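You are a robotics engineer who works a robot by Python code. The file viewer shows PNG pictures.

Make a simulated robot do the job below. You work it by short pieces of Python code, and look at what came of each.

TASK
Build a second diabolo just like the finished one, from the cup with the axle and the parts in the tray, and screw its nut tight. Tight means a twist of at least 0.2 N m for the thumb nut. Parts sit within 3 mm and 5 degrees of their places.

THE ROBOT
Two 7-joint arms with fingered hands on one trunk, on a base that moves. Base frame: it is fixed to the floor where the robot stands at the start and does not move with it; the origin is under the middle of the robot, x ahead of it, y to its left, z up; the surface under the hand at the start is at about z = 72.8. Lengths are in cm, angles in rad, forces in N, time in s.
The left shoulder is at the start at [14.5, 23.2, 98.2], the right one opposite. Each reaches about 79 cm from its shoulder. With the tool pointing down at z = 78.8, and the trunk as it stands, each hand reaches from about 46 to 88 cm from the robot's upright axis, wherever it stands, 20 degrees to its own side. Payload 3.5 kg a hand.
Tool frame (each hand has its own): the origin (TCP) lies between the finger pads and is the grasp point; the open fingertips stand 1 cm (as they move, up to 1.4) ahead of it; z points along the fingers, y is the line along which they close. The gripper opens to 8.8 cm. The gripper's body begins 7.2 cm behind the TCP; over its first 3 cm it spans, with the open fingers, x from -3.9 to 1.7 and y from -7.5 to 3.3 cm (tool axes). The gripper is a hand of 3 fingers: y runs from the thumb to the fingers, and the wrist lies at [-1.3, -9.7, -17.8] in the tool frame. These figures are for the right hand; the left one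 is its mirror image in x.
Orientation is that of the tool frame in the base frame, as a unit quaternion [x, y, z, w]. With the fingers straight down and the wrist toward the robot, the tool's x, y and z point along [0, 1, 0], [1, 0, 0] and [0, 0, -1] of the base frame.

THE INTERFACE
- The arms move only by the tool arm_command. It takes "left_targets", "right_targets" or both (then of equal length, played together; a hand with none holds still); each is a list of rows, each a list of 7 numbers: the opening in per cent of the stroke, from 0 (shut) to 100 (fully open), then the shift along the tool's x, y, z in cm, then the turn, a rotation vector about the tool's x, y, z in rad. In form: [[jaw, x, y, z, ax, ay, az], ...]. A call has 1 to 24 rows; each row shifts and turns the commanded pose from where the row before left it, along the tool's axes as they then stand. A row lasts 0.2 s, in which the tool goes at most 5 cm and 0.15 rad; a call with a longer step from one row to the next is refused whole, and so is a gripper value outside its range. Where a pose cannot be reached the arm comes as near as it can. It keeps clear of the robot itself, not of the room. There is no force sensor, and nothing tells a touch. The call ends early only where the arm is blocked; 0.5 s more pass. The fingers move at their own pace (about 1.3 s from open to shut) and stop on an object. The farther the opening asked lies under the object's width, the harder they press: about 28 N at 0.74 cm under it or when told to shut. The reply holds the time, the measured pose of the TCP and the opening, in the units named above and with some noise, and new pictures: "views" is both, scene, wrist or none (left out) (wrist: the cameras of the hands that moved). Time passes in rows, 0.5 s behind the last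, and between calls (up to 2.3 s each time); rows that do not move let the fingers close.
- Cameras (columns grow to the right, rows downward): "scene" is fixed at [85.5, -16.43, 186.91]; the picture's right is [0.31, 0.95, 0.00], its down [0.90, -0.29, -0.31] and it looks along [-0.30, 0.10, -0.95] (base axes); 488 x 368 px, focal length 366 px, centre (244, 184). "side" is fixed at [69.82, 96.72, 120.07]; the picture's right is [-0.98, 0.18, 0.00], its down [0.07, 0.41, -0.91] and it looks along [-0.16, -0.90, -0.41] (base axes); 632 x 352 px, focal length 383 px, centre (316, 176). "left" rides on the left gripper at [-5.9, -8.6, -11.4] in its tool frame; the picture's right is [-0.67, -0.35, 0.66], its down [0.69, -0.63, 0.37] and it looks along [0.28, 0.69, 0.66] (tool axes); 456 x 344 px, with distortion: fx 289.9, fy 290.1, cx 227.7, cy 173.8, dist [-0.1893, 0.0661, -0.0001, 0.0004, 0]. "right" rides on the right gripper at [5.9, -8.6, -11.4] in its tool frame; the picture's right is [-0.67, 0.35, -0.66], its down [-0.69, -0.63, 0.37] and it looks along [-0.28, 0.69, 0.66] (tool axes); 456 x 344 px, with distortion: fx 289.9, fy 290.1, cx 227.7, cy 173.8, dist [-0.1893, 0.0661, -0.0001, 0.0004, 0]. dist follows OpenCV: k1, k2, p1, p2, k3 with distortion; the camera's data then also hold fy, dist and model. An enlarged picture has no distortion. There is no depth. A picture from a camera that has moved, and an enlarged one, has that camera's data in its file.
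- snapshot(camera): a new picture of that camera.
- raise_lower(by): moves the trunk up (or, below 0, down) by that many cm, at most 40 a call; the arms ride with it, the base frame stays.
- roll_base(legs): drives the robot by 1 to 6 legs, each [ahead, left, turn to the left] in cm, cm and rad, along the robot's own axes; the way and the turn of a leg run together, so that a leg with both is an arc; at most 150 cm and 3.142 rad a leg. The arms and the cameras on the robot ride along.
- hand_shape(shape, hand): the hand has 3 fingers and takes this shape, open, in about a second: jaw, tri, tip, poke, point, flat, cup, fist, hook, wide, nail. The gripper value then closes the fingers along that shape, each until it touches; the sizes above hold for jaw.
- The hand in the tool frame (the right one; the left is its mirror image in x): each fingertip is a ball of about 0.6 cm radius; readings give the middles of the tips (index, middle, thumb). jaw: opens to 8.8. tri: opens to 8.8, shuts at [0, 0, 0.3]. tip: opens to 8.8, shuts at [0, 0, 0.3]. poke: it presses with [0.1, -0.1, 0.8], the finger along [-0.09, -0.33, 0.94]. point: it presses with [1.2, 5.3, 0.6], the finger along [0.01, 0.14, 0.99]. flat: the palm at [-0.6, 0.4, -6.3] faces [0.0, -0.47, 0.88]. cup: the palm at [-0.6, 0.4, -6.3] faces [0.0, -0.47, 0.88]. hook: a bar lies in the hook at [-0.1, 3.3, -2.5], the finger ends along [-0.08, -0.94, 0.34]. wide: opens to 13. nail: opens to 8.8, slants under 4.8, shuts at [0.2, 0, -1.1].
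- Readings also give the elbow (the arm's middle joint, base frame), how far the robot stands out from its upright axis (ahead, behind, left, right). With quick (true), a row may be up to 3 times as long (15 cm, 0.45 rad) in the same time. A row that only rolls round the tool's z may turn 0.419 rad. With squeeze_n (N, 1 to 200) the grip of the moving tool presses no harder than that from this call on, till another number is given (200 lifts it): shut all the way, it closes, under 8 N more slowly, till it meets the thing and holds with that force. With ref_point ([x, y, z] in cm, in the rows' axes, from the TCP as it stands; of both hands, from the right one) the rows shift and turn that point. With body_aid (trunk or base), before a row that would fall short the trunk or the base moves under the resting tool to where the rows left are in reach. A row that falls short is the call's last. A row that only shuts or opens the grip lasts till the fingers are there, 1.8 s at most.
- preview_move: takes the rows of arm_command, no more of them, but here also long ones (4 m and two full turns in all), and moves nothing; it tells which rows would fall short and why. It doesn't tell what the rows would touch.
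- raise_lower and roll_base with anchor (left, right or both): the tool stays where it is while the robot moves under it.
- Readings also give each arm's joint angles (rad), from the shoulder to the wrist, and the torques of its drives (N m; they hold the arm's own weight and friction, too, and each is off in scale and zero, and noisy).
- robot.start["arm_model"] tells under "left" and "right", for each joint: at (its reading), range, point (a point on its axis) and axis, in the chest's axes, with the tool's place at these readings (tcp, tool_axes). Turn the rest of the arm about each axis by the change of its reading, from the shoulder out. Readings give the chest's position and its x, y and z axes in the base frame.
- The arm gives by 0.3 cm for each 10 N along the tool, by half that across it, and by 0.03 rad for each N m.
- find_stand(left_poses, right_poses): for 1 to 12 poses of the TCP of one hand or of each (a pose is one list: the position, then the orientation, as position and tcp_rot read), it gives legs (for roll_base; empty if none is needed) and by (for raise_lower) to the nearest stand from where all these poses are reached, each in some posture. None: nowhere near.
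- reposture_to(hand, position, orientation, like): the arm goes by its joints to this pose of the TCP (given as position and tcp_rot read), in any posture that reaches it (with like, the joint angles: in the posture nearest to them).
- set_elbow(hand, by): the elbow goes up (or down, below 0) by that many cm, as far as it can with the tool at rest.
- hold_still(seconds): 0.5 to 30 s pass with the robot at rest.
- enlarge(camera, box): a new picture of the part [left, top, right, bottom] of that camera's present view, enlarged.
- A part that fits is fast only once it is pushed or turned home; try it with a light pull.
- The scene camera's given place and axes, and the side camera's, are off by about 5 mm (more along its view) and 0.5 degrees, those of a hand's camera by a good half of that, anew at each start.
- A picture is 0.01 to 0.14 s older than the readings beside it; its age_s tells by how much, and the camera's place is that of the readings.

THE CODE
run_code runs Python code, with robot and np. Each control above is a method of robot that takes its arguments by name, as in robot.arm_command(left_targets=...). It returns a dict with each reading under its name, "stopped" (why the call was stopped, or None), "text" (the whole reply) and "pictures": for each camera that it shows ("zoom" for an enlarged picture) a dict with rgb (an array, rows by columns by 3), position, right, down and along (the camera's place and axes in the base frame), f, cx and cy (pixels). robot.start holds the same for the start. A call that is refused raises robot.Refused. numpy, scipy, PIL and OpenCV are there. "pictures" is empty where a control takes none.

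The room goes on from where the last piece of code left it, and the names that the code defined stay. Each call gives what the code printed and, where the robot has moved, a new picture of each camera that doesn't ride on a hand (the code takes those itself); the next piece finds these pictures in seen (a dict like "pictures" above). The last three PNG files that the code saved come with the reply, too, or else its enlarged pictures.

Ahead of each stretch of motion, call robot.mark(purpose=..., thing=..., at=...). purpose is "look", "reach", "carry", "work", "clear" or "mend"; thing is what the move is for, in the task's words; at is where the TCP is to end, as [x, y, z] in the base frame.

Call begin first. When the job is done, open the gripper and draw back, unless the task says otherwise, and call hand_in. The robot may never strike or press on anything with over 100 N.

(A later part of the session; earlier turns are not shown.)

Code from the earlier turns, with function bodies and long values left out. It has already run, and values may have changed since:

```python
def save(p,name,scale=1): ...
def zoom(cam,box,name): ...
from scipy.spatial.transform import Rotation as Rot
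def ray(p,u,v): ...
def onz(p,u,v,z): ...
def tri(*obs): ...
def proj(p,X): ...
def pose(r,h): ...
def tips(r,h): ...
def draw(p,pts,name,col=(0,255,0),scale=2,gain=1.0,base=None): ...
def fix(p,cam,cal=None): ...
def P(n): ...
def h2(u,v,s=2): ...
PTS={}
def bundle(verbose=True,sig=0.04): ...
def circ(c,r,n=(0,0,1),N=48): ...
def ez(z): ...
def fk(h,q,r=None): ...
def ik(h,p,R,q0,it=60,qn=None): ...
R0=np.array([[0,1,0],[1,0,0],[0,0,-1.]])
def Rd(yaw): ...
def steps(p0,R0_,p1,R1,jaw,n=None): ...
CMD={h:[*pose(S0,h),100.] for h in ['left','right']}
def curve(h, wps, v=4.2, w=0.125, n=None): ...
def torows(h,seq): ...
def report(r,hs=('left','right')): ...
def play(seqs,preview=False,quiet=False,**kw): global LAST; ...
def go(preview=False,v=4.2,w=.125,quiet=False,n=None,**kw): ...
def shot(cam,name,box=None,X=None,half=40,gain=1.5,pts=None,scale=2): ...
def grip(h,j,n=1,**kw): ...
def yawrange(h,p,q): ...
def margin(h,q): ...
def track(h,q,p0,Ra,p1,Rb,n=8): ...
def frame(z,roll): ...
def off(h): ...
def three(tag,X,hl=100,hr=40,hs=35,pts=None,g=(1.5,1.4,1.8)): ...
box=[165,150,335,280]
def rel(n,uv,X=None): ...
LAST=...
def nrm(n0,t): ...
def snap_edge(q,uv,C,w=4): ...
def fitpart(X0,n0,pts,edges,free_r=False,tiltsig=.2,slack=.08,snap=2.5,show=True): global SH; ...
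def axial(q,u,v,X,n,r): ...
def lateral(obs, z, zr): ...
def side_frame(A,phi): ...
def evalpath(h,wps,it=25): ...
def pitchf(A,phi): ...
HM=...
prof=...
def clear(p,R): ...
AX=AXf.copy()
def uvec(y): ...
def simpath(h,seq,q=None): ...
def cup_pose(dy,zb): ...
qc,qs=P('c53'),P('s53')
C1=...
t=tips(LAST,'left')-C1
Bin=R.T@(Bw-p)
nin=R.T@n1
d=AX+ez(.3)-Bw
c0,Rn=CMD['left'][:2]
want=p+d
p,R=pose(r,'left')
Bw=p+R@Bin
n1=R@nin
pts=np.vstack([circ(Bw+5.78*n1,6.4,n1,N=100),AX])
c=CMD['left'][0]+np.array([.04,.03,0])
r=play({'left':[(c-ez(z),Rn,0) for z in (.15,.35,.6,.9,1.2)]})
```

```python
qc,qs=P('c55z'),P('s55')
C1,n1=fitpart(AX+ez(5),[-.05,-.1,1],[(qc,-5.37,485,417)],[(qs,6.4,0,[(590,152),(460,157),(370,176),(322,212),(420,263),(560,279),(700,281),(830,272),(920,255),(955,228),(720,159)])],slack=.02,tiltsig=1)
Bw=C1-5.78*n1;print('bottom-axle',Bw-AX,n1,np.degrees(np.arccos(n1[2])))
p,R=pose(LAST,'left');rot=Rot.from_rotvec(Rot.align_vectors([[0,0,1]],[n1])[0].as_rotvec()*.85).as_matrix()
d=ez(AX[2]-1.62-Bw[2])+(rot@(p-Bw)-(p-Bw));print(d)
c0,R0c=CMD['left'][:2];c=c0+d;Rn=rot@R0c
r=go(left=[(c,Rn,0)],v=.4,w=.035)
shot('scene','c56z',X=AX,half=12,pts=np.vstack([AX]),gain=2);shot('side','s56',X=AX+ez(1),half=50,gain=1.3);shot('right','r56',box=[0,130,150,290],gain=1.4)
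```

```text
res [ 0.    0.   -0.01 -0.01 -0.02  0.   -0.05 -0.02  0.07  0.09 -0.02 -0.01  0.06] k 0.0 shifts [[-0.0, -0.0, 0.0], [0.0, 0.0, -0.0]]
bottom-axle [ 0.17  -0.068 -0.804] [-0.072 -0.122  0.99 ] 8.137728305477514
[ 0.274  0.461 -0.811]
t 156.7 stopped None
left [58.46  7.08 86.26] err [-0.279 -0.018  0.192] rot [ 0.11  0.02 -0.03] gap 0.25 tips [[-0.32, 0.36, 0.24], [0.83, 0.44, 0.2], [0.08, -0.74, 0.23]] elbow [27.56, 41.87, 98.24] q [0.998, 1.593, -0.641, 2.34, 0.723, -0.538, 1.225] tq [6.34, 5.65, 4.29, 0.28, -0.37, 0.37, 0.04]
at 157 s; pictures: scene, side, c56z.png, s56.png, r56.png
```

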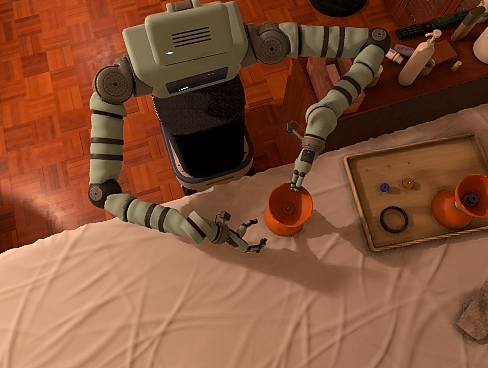

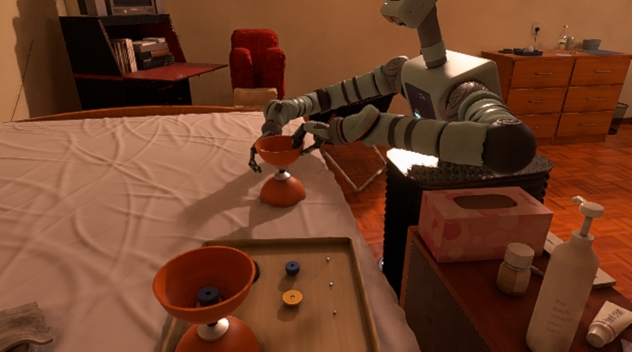

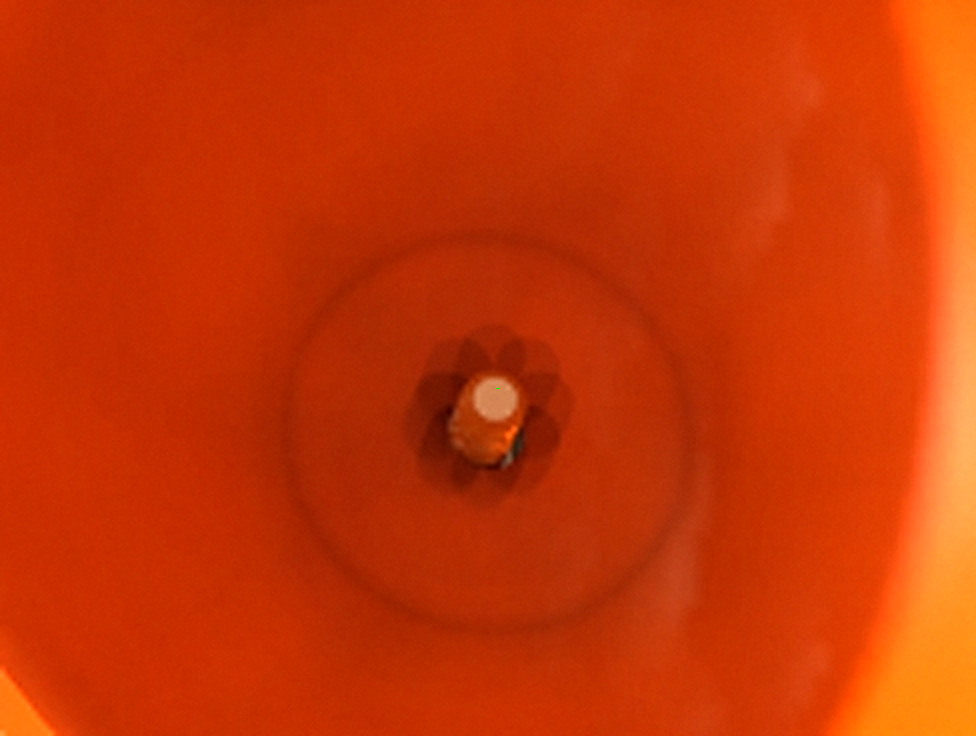

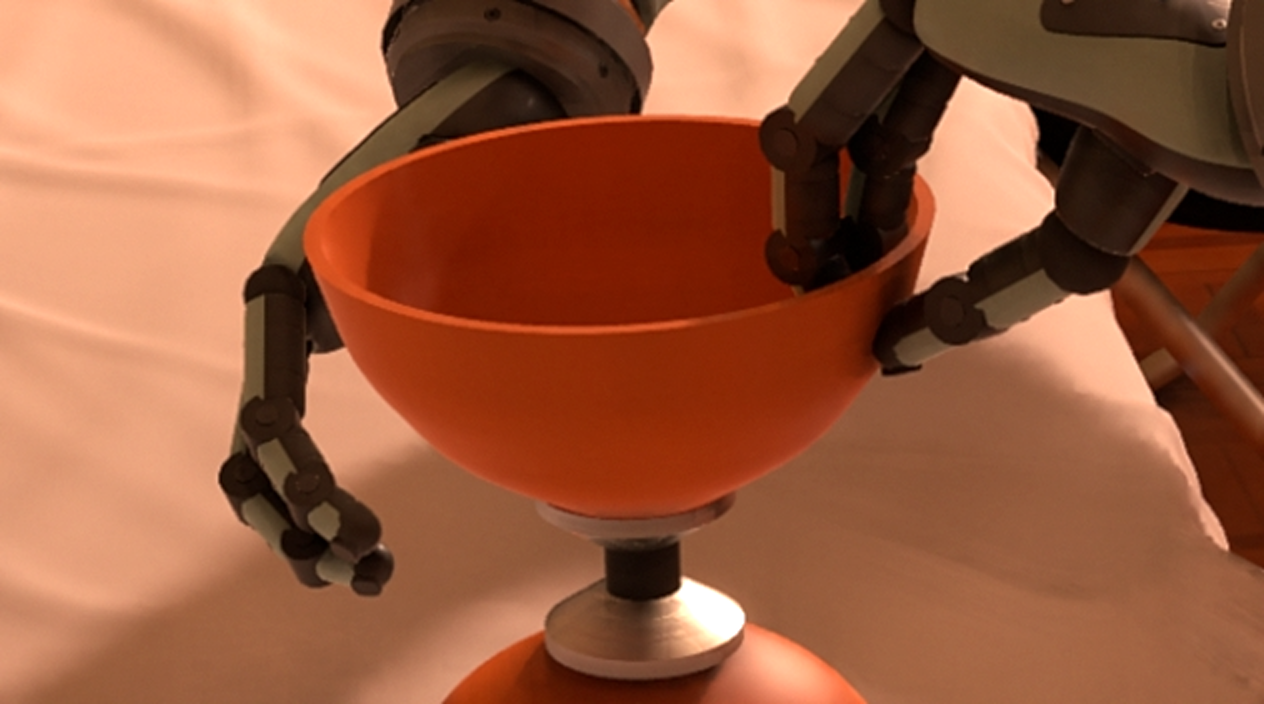

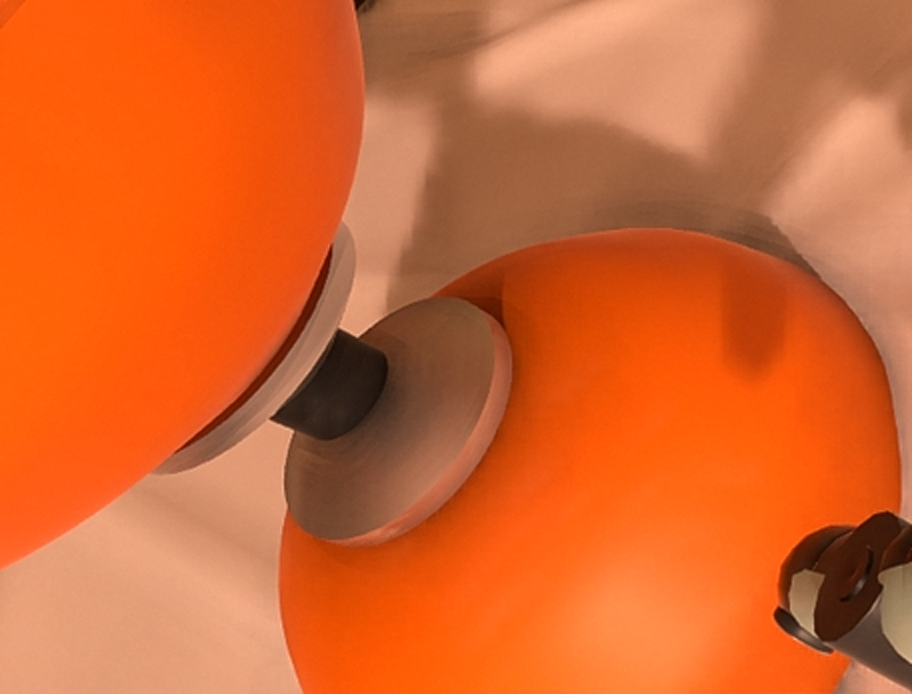

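```python
print(CMD['left'], CMD['right'])
print(AX, PTS)
shot('scene','a1',X=AX,half=12)
shot('side','a2',X=AX,half=12)
shot('left','a3')
```

```text
[array([58.739,  7.098, 86.068]), array([[ 0.587,  0.68 ,  0.44 ],
       [ 0.809, -0.47 , -0.353],
       [-0.033,  0.563, -0.826]]), 0.0] [array([66.284, -5.436, 77.898]), array([[ 0.226,  0.934, -0.275],
       [ 0.516,  0.125,  0.847],
       [ 0.826, -0.334, -0.454]]), 55.0]
[63.181  3.941 83.383] {'spacer': array([57.063, 34.877, 74.114]), 'hub1': array([57.958, 42.377, 74.12 ]), 'hub2': array([58.809, 49.351, 74.169]), 'nut': array([64.422, 37.528, 74.724]), 'washer': array([65.406, 45.478, 74.142]), 'axtop0': array([ 61.753, -42.585,  83.303]), 'axbase0': array([ 61.767, -42.57 ,  78.065]), 'mnut': array([77.449, 55.102, 85.217]), 'axtop': array([63.227,  3.915, 83.373]), 'axbase': array([63.226,  3.928, 78.099]), 'hub1b': array([60.182, 28.202, 75.713])}
at 157 s; pictures: a1.png, a2.png, a3.png
```

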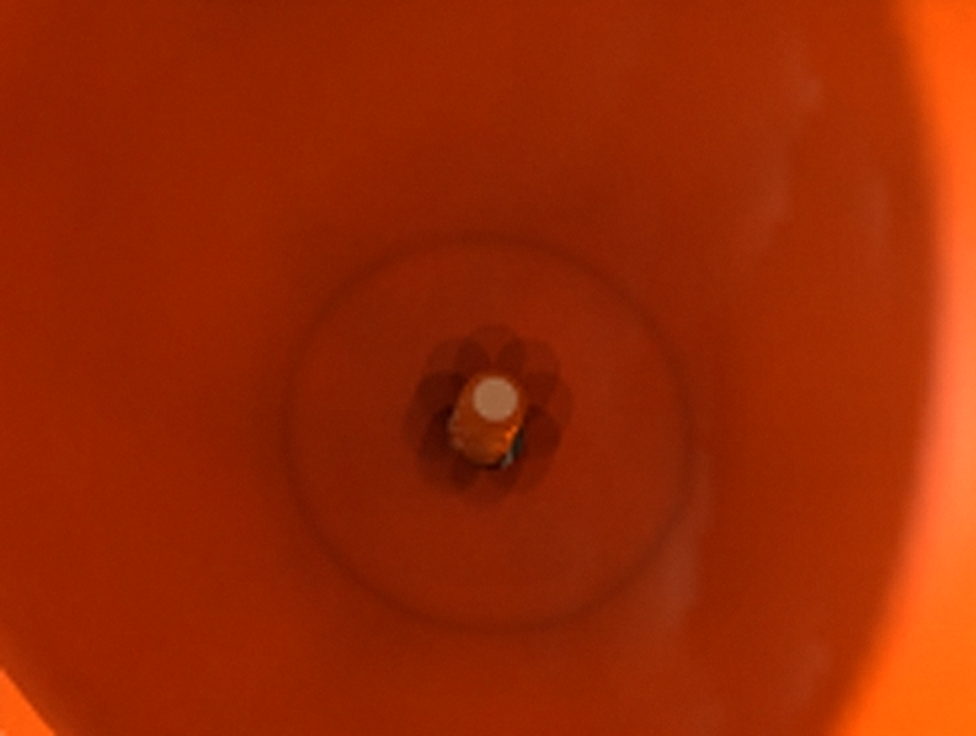

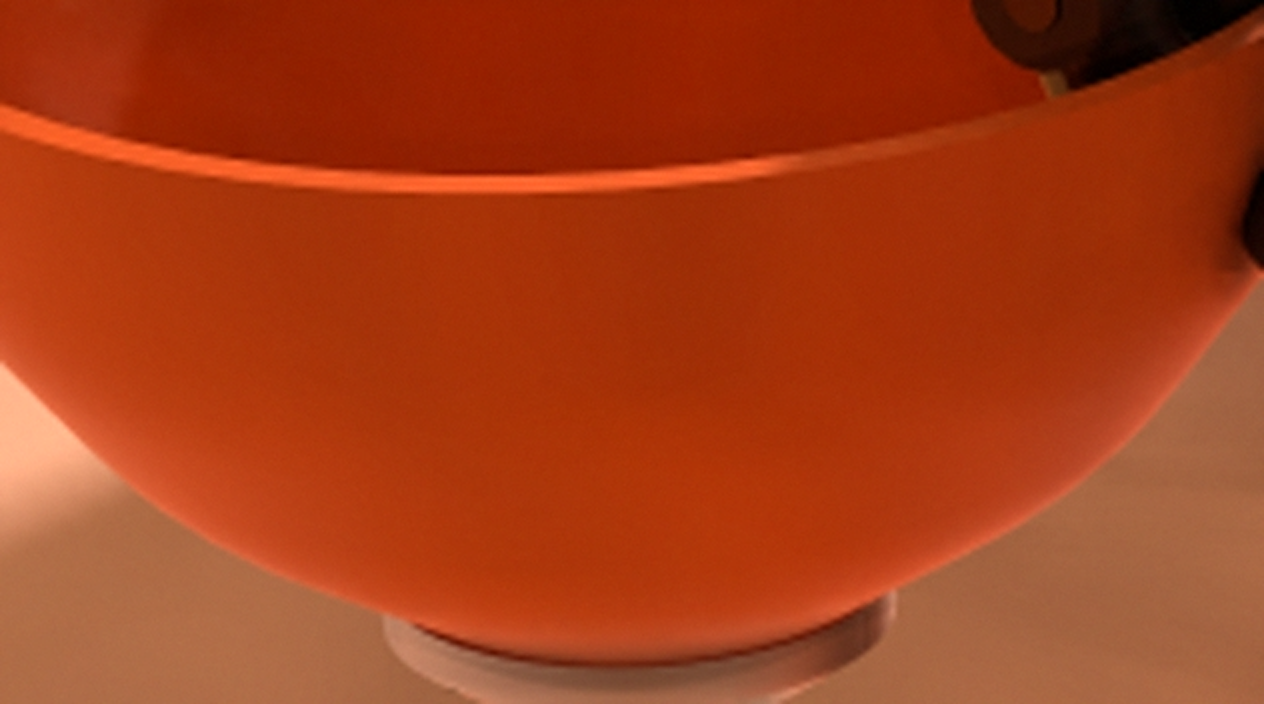

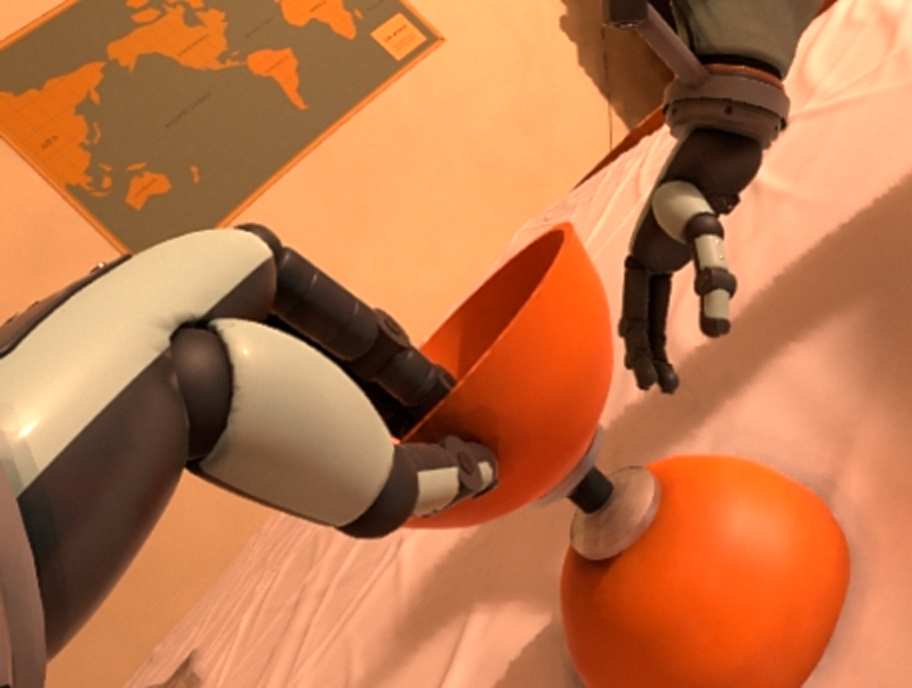

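```python
print('HM',HM); print(prof[::max(1,len(prof)//25)].round(2).tolist())
W=PTS['washer'];N_=PTS['nut']
shot('scene','a1',X=(W+N_)/2,half=24,pts=[W,N_])
shot('side','a2',X=(W+N_)/2,half=32,pts=[W,N_])
print(LAST['text'])
```

```text
HM [((0.1, -0.1, 0.25), 0.55), ((0.2, 0.4, -1), 0.65), ((0.35, 1.3, -3), 0.75), ((0.5, 2.4, -6.8), 1.0), ((-0.9, 2.6, -2.7), 0.75), ((-0.8, 0, -3), 0.7), ((0, -3.8, -3), 0.9), ((-1, -2, -8.5), 2.6), ((-1.3, -6, -12.9), 3.9), ((-1.3, -9.7, -17.8), 5), ((5.9, -8.6, -11.4), 2.5)]
[[0.0, 81.7], [0.16, 81.7], [0.32, 81.7], [0.48, 81.7], [0.64, 81.7], [0.8, 81.7], [0.96, 81.7], [1.12, 81.7], [1.28, 81.7], [1.44, 81.7], [1.6, 81.7], [1.76, 81.71], [1.92, 81.72], [2.08, 81.74], [2.24, 81.77], [2.4, 81.8], [2.56, 81.84], [2.72, 81.89], [2.88, 81.94], [3.04, 82.01], [3.21, 82.08], [3.37, 82.15], [3.53, 82.24], [3.69, 82.33], [3.85, 82.43], [4.01, 82.55], [4.17, 82.67], [4.33, 82.8], [4.49, 82.95], [4.65, 83.11], [4.81, 83.28], [4.97, 83.47], [5.13, 83.69], [5.29, 83.92], [5.45, 84.18], [5.61, 84.48], [5.77, 84.82], [5.93, 85.23], [6.09, 85.77], [6.25, 86.62], [6.25, 87.5]]
time: 156.7
left_position: [58.46, 7.08, 86.26]
left_tcp_rot: [0.849, 0.438, 0.12, 0.269]
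left_finger_gap: 0.25
left_shape: jaw
left_fingertips: [[-0.32, 0.36, 0.24], [0.83, 0.44, 0.2], [0.08, -0.74, 0.23]]
left_joint angles: [0.998, 1.593, -0.641, 2.34, 0.723, -0.538, 1.225]
left_joint torques: [6.34, 5.65, 4.29, 0.28, -0.37, 0.37, 0.04]
left_elbow: [27.56, 41.87, 98.24]
right_position: [66.34, -5.78, 77.95]
right_tcp_rot: [0.623, 0.584, 0.221, -0.472]
right_finger_gap: 4.88
right_shape: jaw
right_fingertips: [[0.54, 3.06, 0.27], [-0.88, 3.12, 0.29], [-0.01, -3.1, 0.39]]
right_joint angles: [1.379, 0.737, -0.908, 1.532, -1.967, 0.84, -2.054]
right_joint torques: [14.53, 4.57, 6.09, 1.93, 0.14, -0.36, -0.01]
right_elbow: [43.24, -44.88, 86.75]
left joints allow a turn about the tool's z of: [0.175, -1.222]
trunk travel left (down, up): [-7.5, 37.9]
robot x, y, heading: [3.17, -10.17, -0.001]
stands out: [69.4, 25.3, 58.7, 42.1]
chest position: [11.59, -10.03, 97.9]
chest axes: [[0.9281, -0.0002, -0.3723], [-0.0001, 1.0, -0.0008], [0.3723, 0.0008, 0.9281]]
at 157 s; pictures: a1.png, a2.png
```

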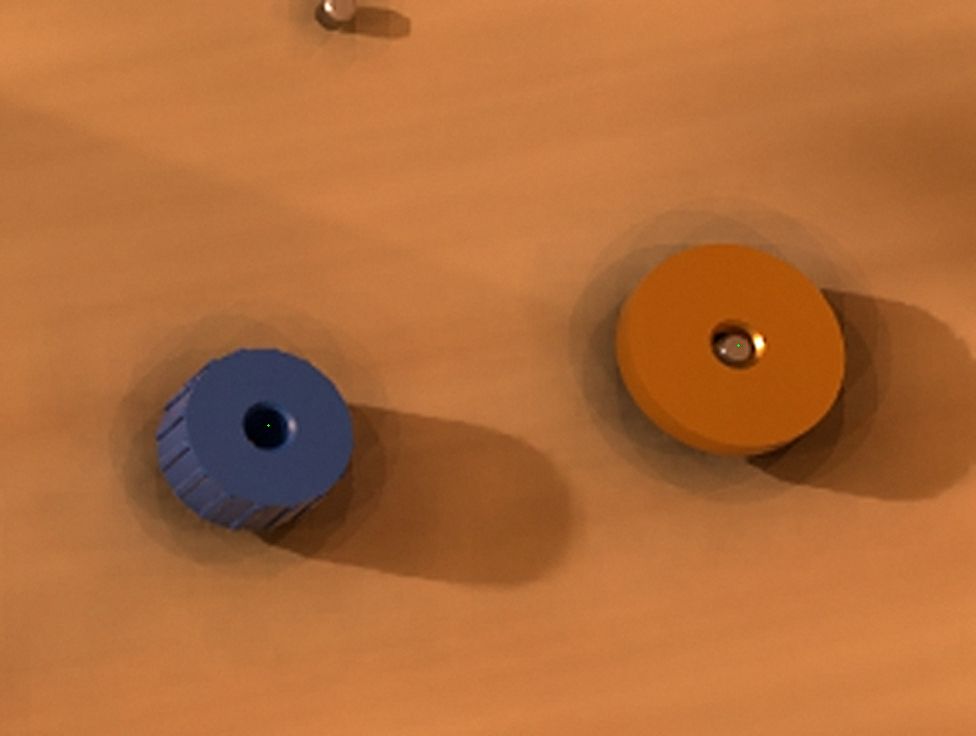

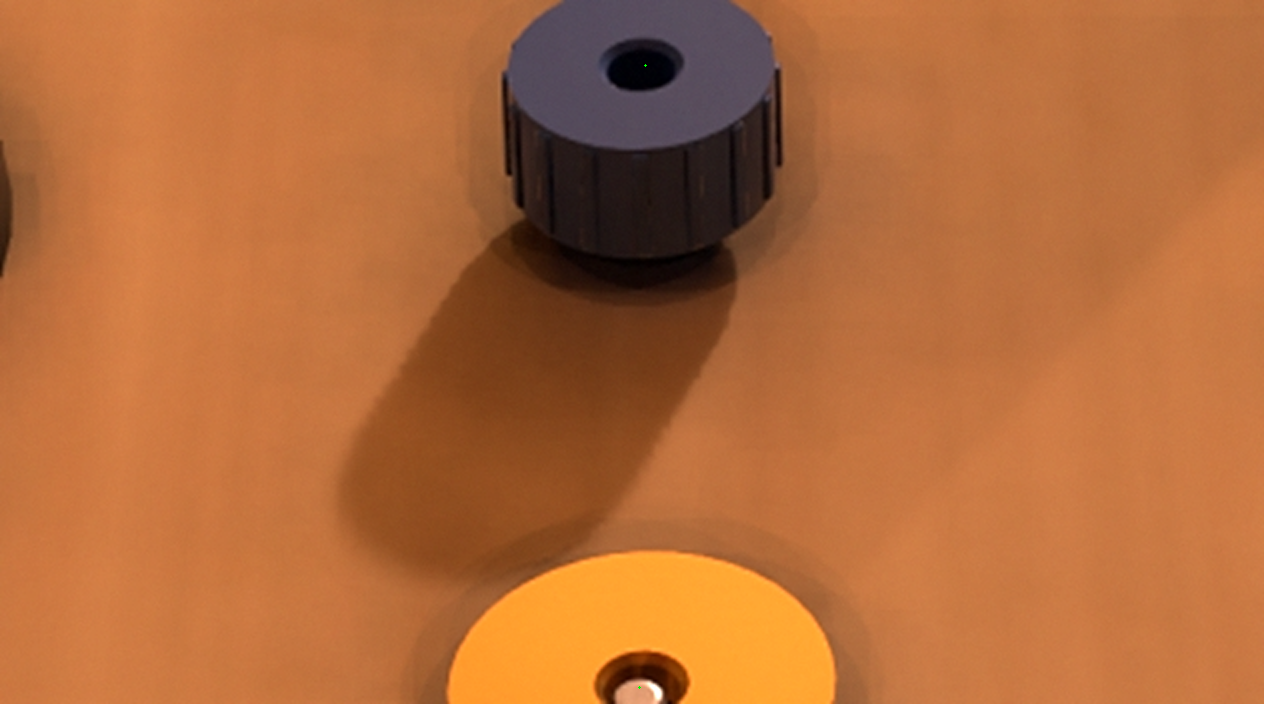

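```python
p0,R0_,_=CMD['left']
out=np.r_[-uvec(-36)[:2],0]
W=np.array([65.39,45.46,74.15])
p1=p0+4.0*(np.cos(.3)*np.array([0,0,1.])+np.sin(.3)*out)
wps=[(p1,R0_,26),(np.array([60.5,20,90.5]),pitchf(-15,68),40),(np.array([65.0,42,82.5]),Rd(20),56),(W+np.array([.2,.1,2.6]),Rd(20),56)]
print(evalpath('left',wps))
o,q=simpath('left',curve('left',wps));print(len(o),o)
print(uvec(-36), R0)
```

```text
(0.16, 0.52, 4.3, 0.14, 99, [1.1, 1.6, -0.8, 1.4, 1.6, -1.0, 0.8])
14 [([27.0, 42.0, 99.0], 0.17, 0.0), ([26.0, 42.0, 101.0], 0.16, 0.0), ([25.0, 42.0, 103.0], 0.16, 0.0), ([24.0, 42.0, 105.0], 0.21, 0.0), ([23.0, 42.0, 106.0], 0.28, 0.0), ([22.0, 42.0, 106.0], 0.36, 0.0), ([22.0, 42.0, 106.0], 0.45, 0.0), ([23.0, 42.0, 106.0], 0.56, 0.0), ([23.0, 42.0, 105.0], 0.68, 0.0), ([25.0, 42.0, 103.0], 0.77, 0.0), ([26.0, 42.0, 102.0], 0.84, 0.0), ([27.0, 42.0, 101.0], 0.89, 0.0), ([27.0, 42.0, 99.0], 0.93, 0.0), ([28.0, 42.0, 99.0], 0.95, 0.0)]
[ 0.809 -0.588  0.   ] [[ 0.  1.  0.]
 [ 1.  0.  0.]
 [ 0.  0. -1.]]
at 157 s; pictures: none, as the robot has not moved
```

```python
robot.mark(purpose='clear',thing='second cup',at=p1.round(1).tolist())
r=grip('left',26,quiet=True)
r=go(left=[(p1,R0_,26)],v=2.5)
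shot('scene','a1',X=AX,half=30); shot('side','a2',X=AX+[0,0,-3],half=50); shot('right','a3',box=[0,110,200,310])
```

```text
t 159.2 stopped None
left [57.7   7.74 90.03] err [-0.083 -0.053  0.141] rot [-0.   -0.    0.05] gap 2.24 tips [[-0.49, 1.72, 0.37], [0.97, 1.7, 0.23], [-0.02, -1.84, 0.25]] elbow [25.63, 42.19, 101.64] q [1.079, 1.717, -0.627, 2.374, 0.871, -0.503, 1.201] tq [5.96, 5.67, 3.44, -0.9, -0.1, 0.35, -0.02]
at 159 s; pictures: scene, side, a1.png, a2.png, a3.png
```

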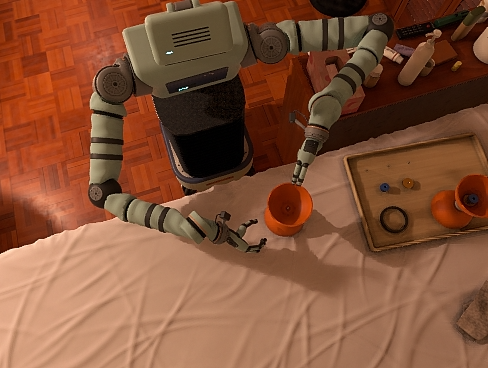

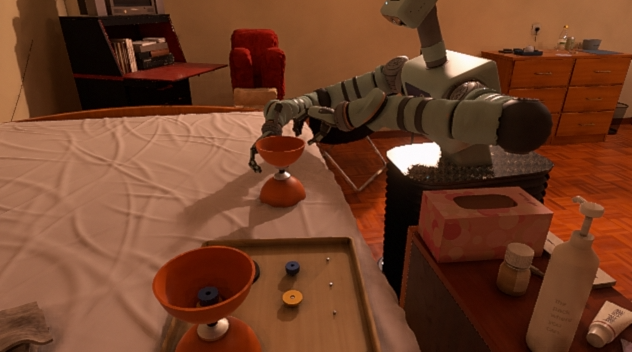

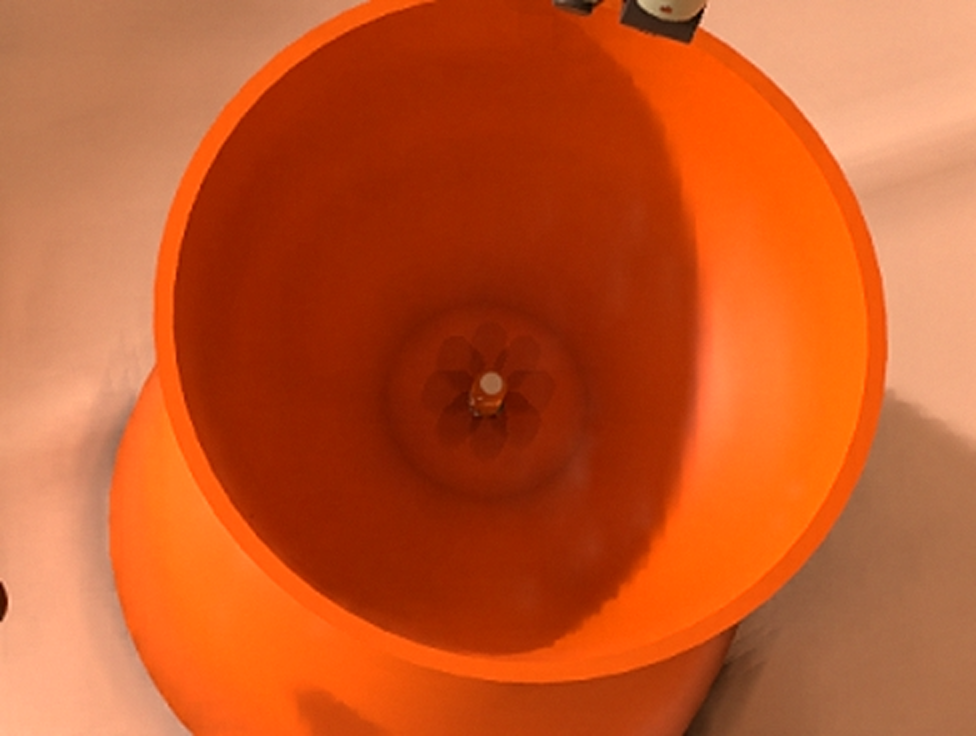

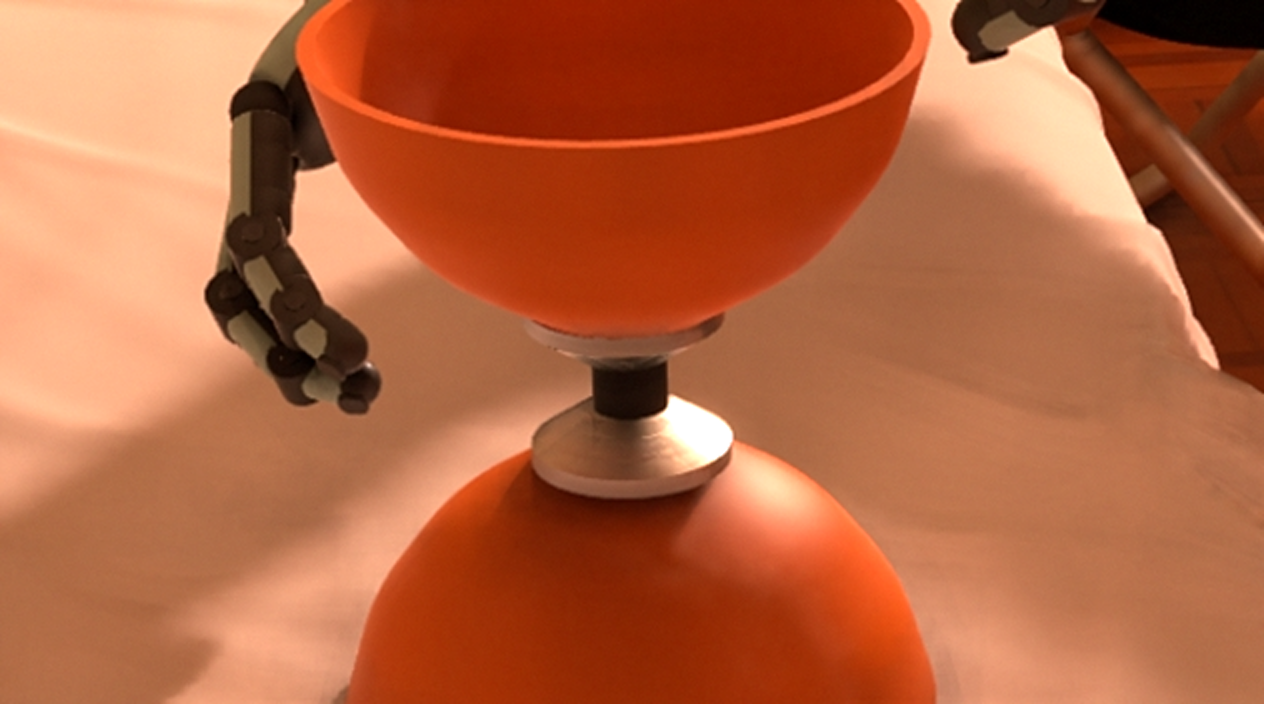

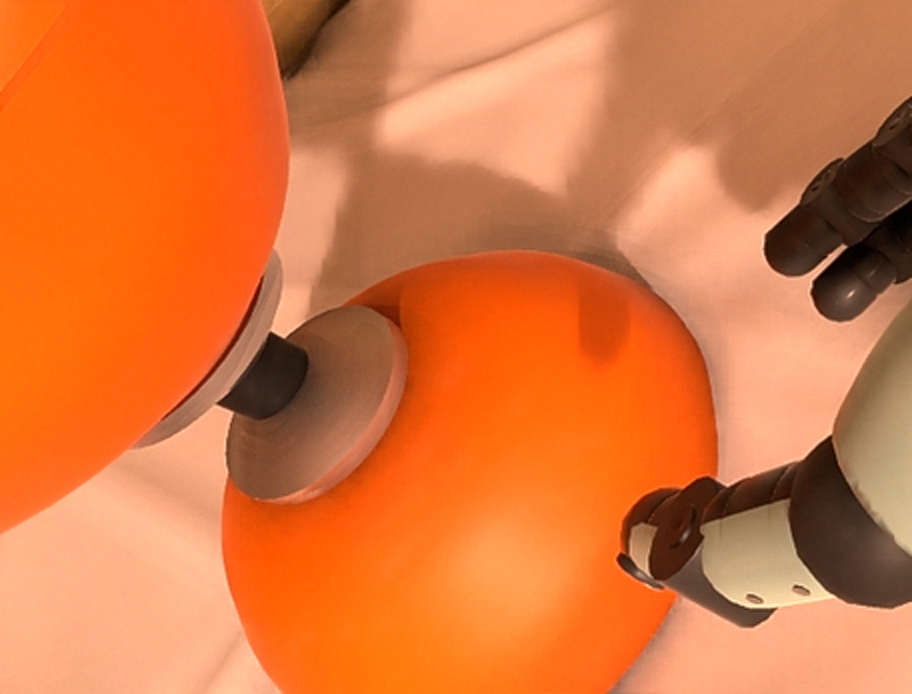

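```python
q=P('a1');print('axle by scene',onz(q,*h2(491,383),83.38))
robot.mark(purpose='reach',thing='washer',at=[65.4,45.5,74.2])
r=go(left=wps[1:])
shot('left','a1',X=W,half=70,pts=np.vstack([circ(W,1.7),[W]]))
shot('side','a2',X=W+[0,0,1.],half=40,pts=np.vstack([circ(W,1.7),tips(r,'left')]))
shot('scene','a3',X=W+[0,0,1.],half=20,pts=np.vstack([circ(W,1.7),tips(r,'left')]))
```

```text
axle by scene [63.255  3.88  83.38 ]
t 162.2 stopped None
left [65.33 45.6  76.83] err [-0.26  0.04  0.08] rot [-0.09  0.07  0.04] gap 4.88 tips [[-0.58, 3.0, 0.36], [1.06, 2.93, 0.45], [-0.05, -3.13, 0.28]] elbow [26.84, 42.34, 99.23] q [1.091, 1.665, -0.873, 1.401, 1.646, -0.946, 0.806] tq [7.04, 9.71, 3.93, -0.51, -0.16, 0.46, 0.06]
at 162 s; pictures: scene, side, a1.png, a2.png, a3.png
```

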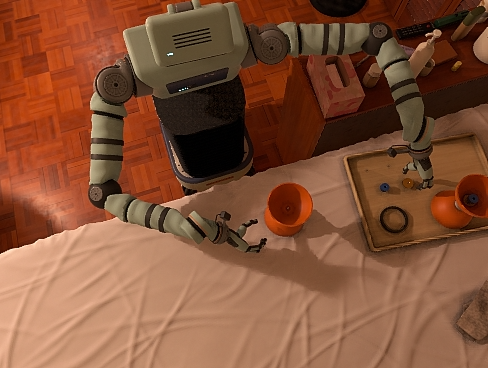

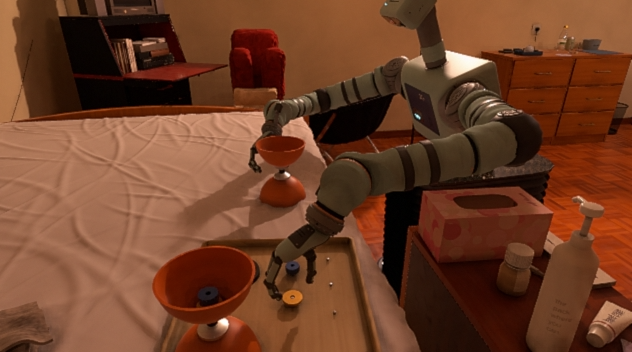

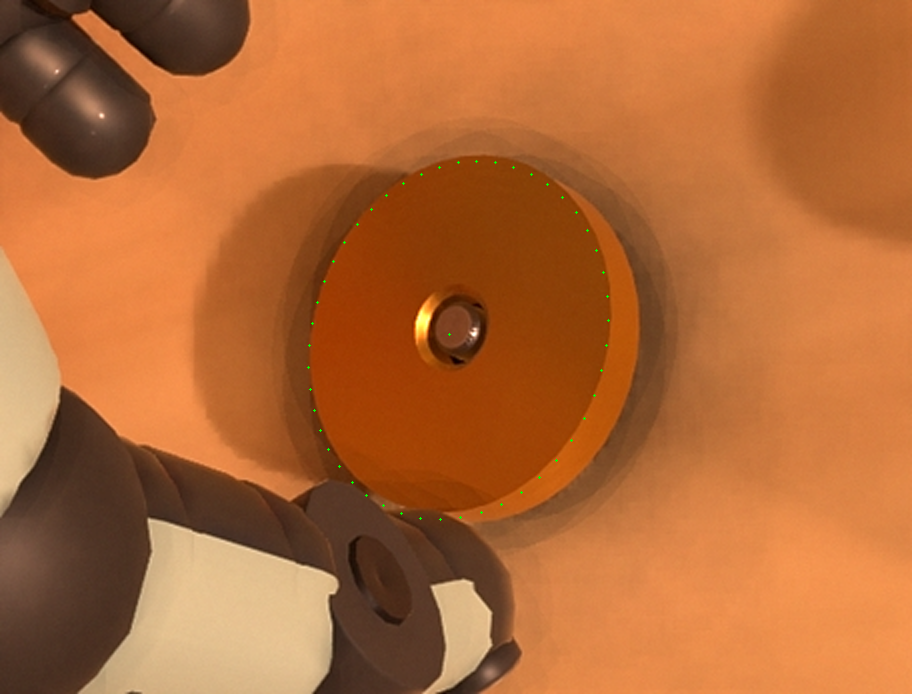

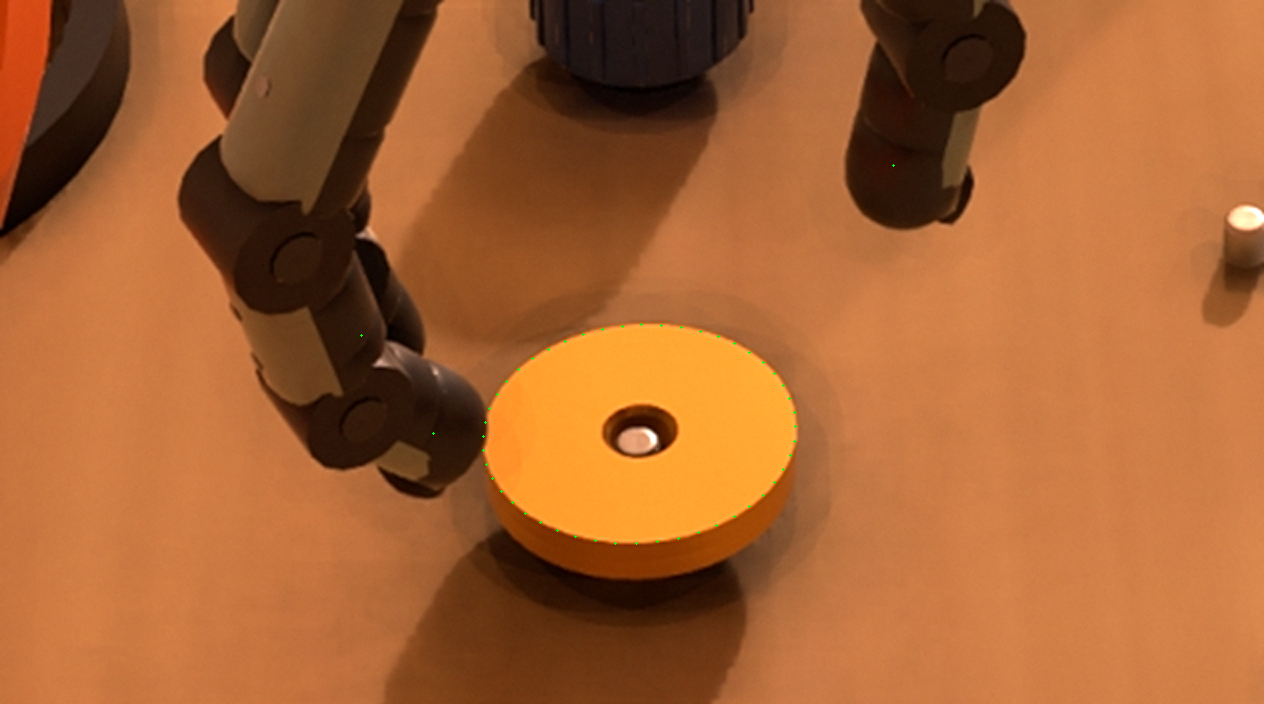

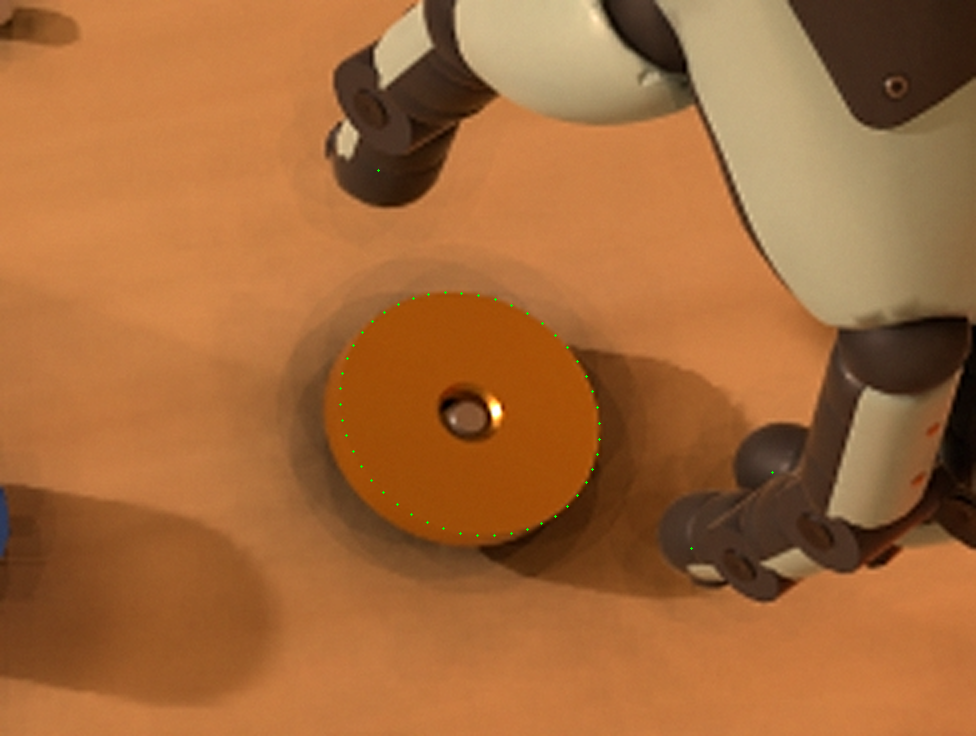

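```python
g=np.array([65.75,45.33,74.10])
r=go(left=[(g+[0,0,1.2],Rd(20),53),(g,Rd(20),50)],v=1.5)
print(tips(r,'left'))
shot('side','a2',X=W,half=40,pts=np.vstack([tips(r,'left')]))
shot('left','a1',box=box,pts=np.vstack([circ(W,1.7),[W]]))
```

```text
t 163.3 stopped None
left [65.45 45.34 74.23] err [-0.3   0.01  0.13] rot [-0.25  0.04  0.04] gap 4.35 tips [[-0.51, 2.79, 0.37], [0.97, 2.7, 0.36], [0.01, -3.0, 0.26]] elbow [27.38, 41.93, 98.53] q [1.061, 1.627, -0.883, 1.386, 1.59, -0.894, 0.819] tq [7.37, 9.21, 3.94, -0.87, -0.21, 0.48, 0.0]
[[68.246 45.816 73.856]
 [67.654 47.175 73.86 ]
 [62.628 44.32  73.976]]
at 163 s; pictures: scene, side, a2.png, a1.png
```

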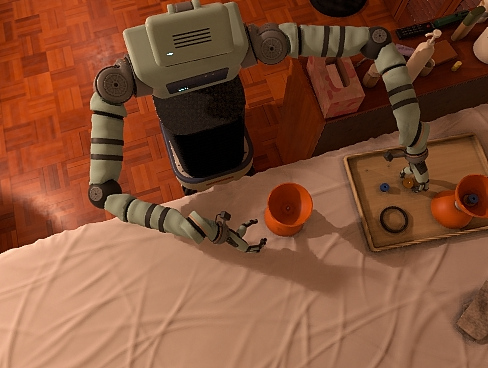

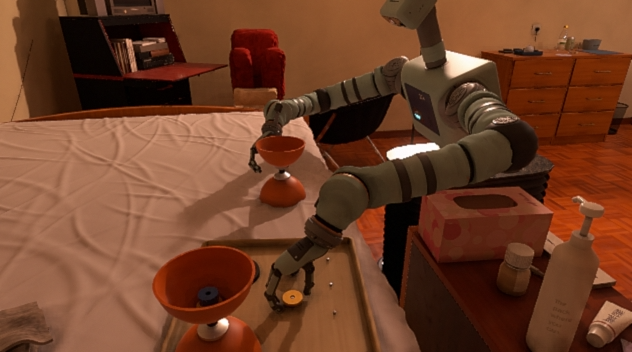

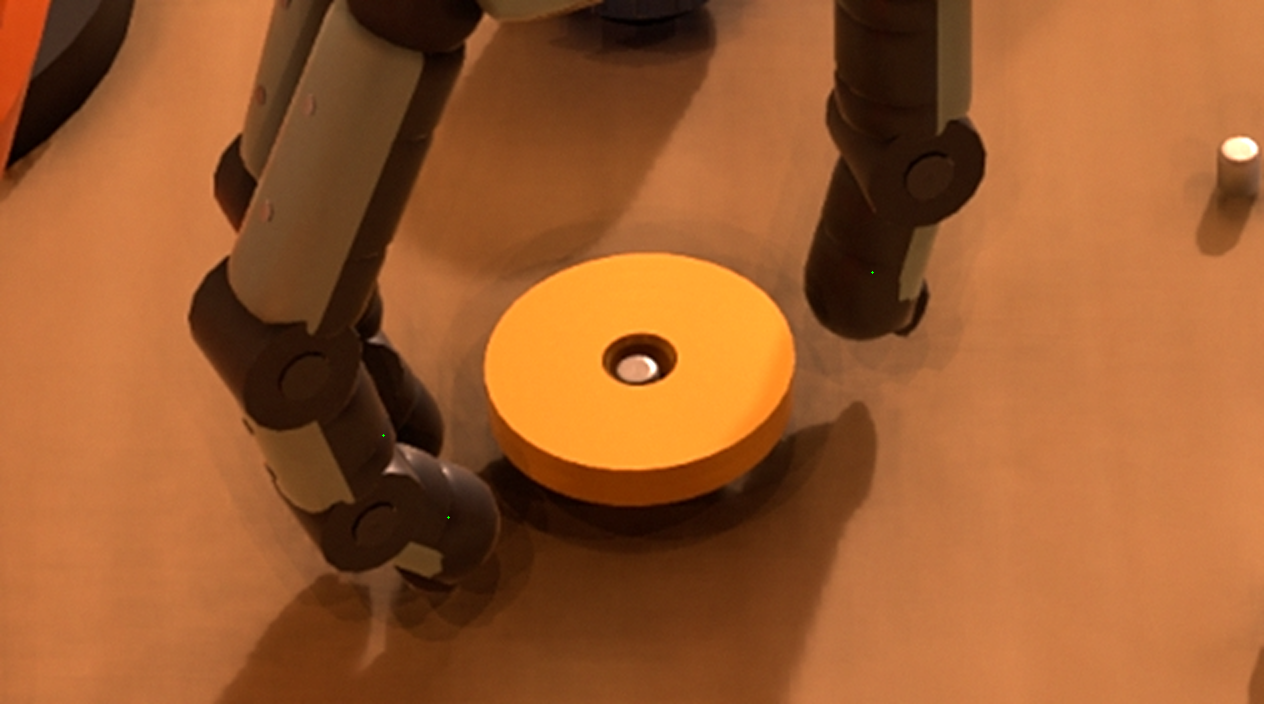

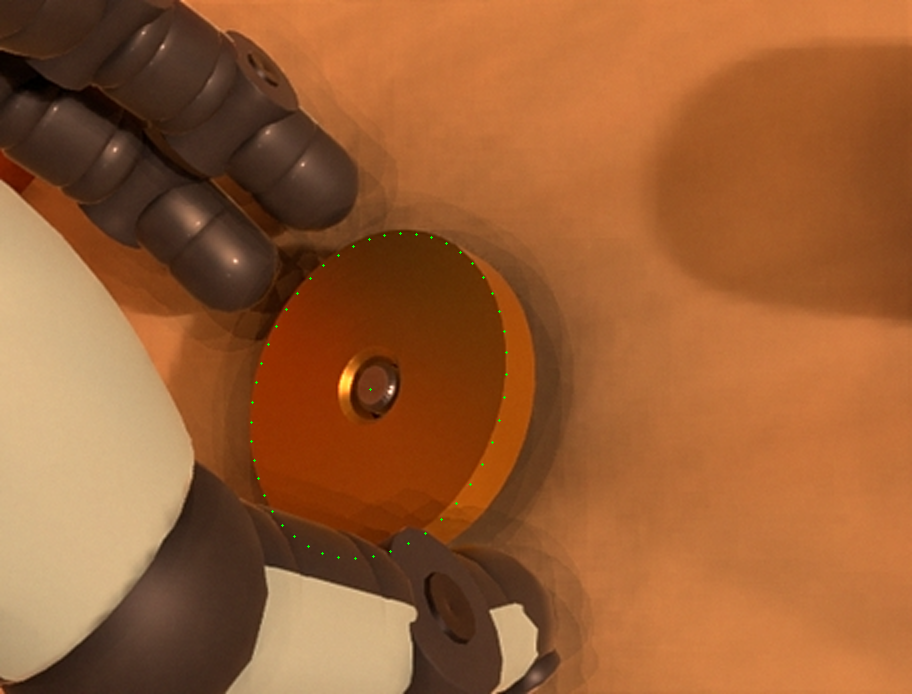

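```python
r=grip('left',28,n=2,squeeze_n=6)
shot('left','a1',box=box,pts=np.vstack([circ(W,1.7),[W]]))
p,R=pose(r,'left');print('washer top in tool',R.T@(W-p))
if r['left_finger_gap']>2.9:
    robot.mark(purpose='carry',thing='washer',at=[63.3,3.9,83.0])
    r=go(left=[(g+[0,0,1.0],Rd(20),28),(g+[0,0,3.0],Rd(20),28)],v=1.2)
    p,R=pose(r,'left');Wt=p+R@np.array([.1,-.05,.08])
    shot('left','a2',box=box,pts=np.vstack([circ(Wt,1.7),[Wt]]))
    shot('side','a3',X=Wt,half=40,pts=np.vstack([circ(Wt,1.7),[Wt]]))
```

```text
t 164.5 stopped None
left [65.49 45.35 74.18] err [-0.26  0.02  0.08] rot [-0.09  0.07  0.04] gap 2.78 tips [[-0.54, 2.02, 0.33], [1.07, 1.79, 0.23], [-0.02, -2.03, 0.25]] elbow [27.55, 41.78, 98.38] q [1.061, 1.625, -0.883, 1.384, 1.59, -0.894, 0.817] tq [7.21, 9.58, 4.14, -0.63, -0.06, 0.42, 0.07]
washer top in tool [ 0.138 -0.056  0.03 ]
at 165 s; pictures: scene, side, a1.png
```

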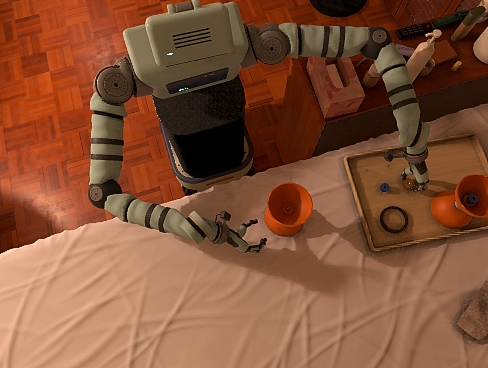

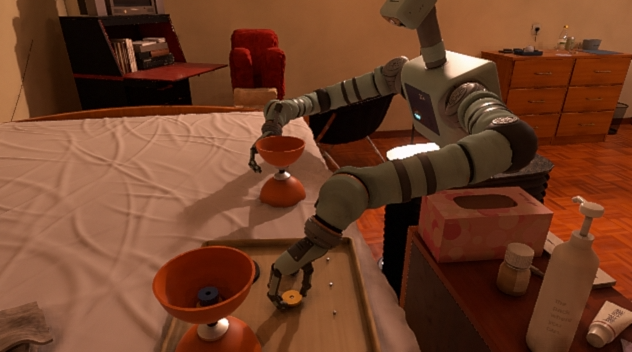

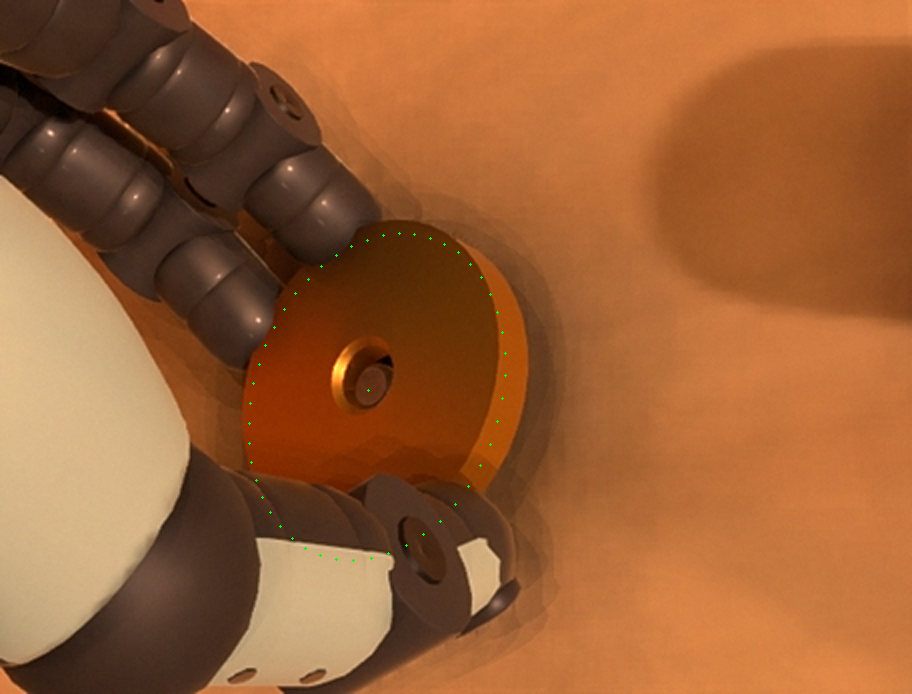

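```python
robot.mark(purpose='carry',thing='washer',at=[63.3,3.9,83.0])
r=go(left=[(g+[0,0,1.0],Rd(20),28),(g+[0,0,4.0],Rd(20),28)],v=1.5)
p,R=pose(r,'left');Wt=p+R@np.array([.14,.05,.03])
shot('left','a1',box=box,pts=np.vstack([circ(Wt,1.7),[Wt]]))
shot('side','a2',X=Wt,half=36,pts=np.vstack([circ(Wt,1.7),[Wt]]))
shot('scene','a3',X=Wt,half=14,pts=np.vstack([circ(Wt,1.7),[Wt]]))
```

```text
t 165.9 stopped None
left [65.57 45.22 78.05] err [-0.18 -0.11 -0.05] rot [-0.16 -0.03  0.04] gap 2.73 tips [[-0.54, 2.02, 0.33], [1.07, 1.79, 0.23], [-0.02, -2.03, 0.25]] elbow [27.07, 41.56, 99.79] q [1.112, 1.669, -0.853, 1.403, 1.662, -0.99, 0.815] tq [7.37, 8.8, 3.99, -0.8, -0.02, 0.35, 0.01]
at 166 s; pictures: scene, side, a1.png, a2.png, a3.png
```

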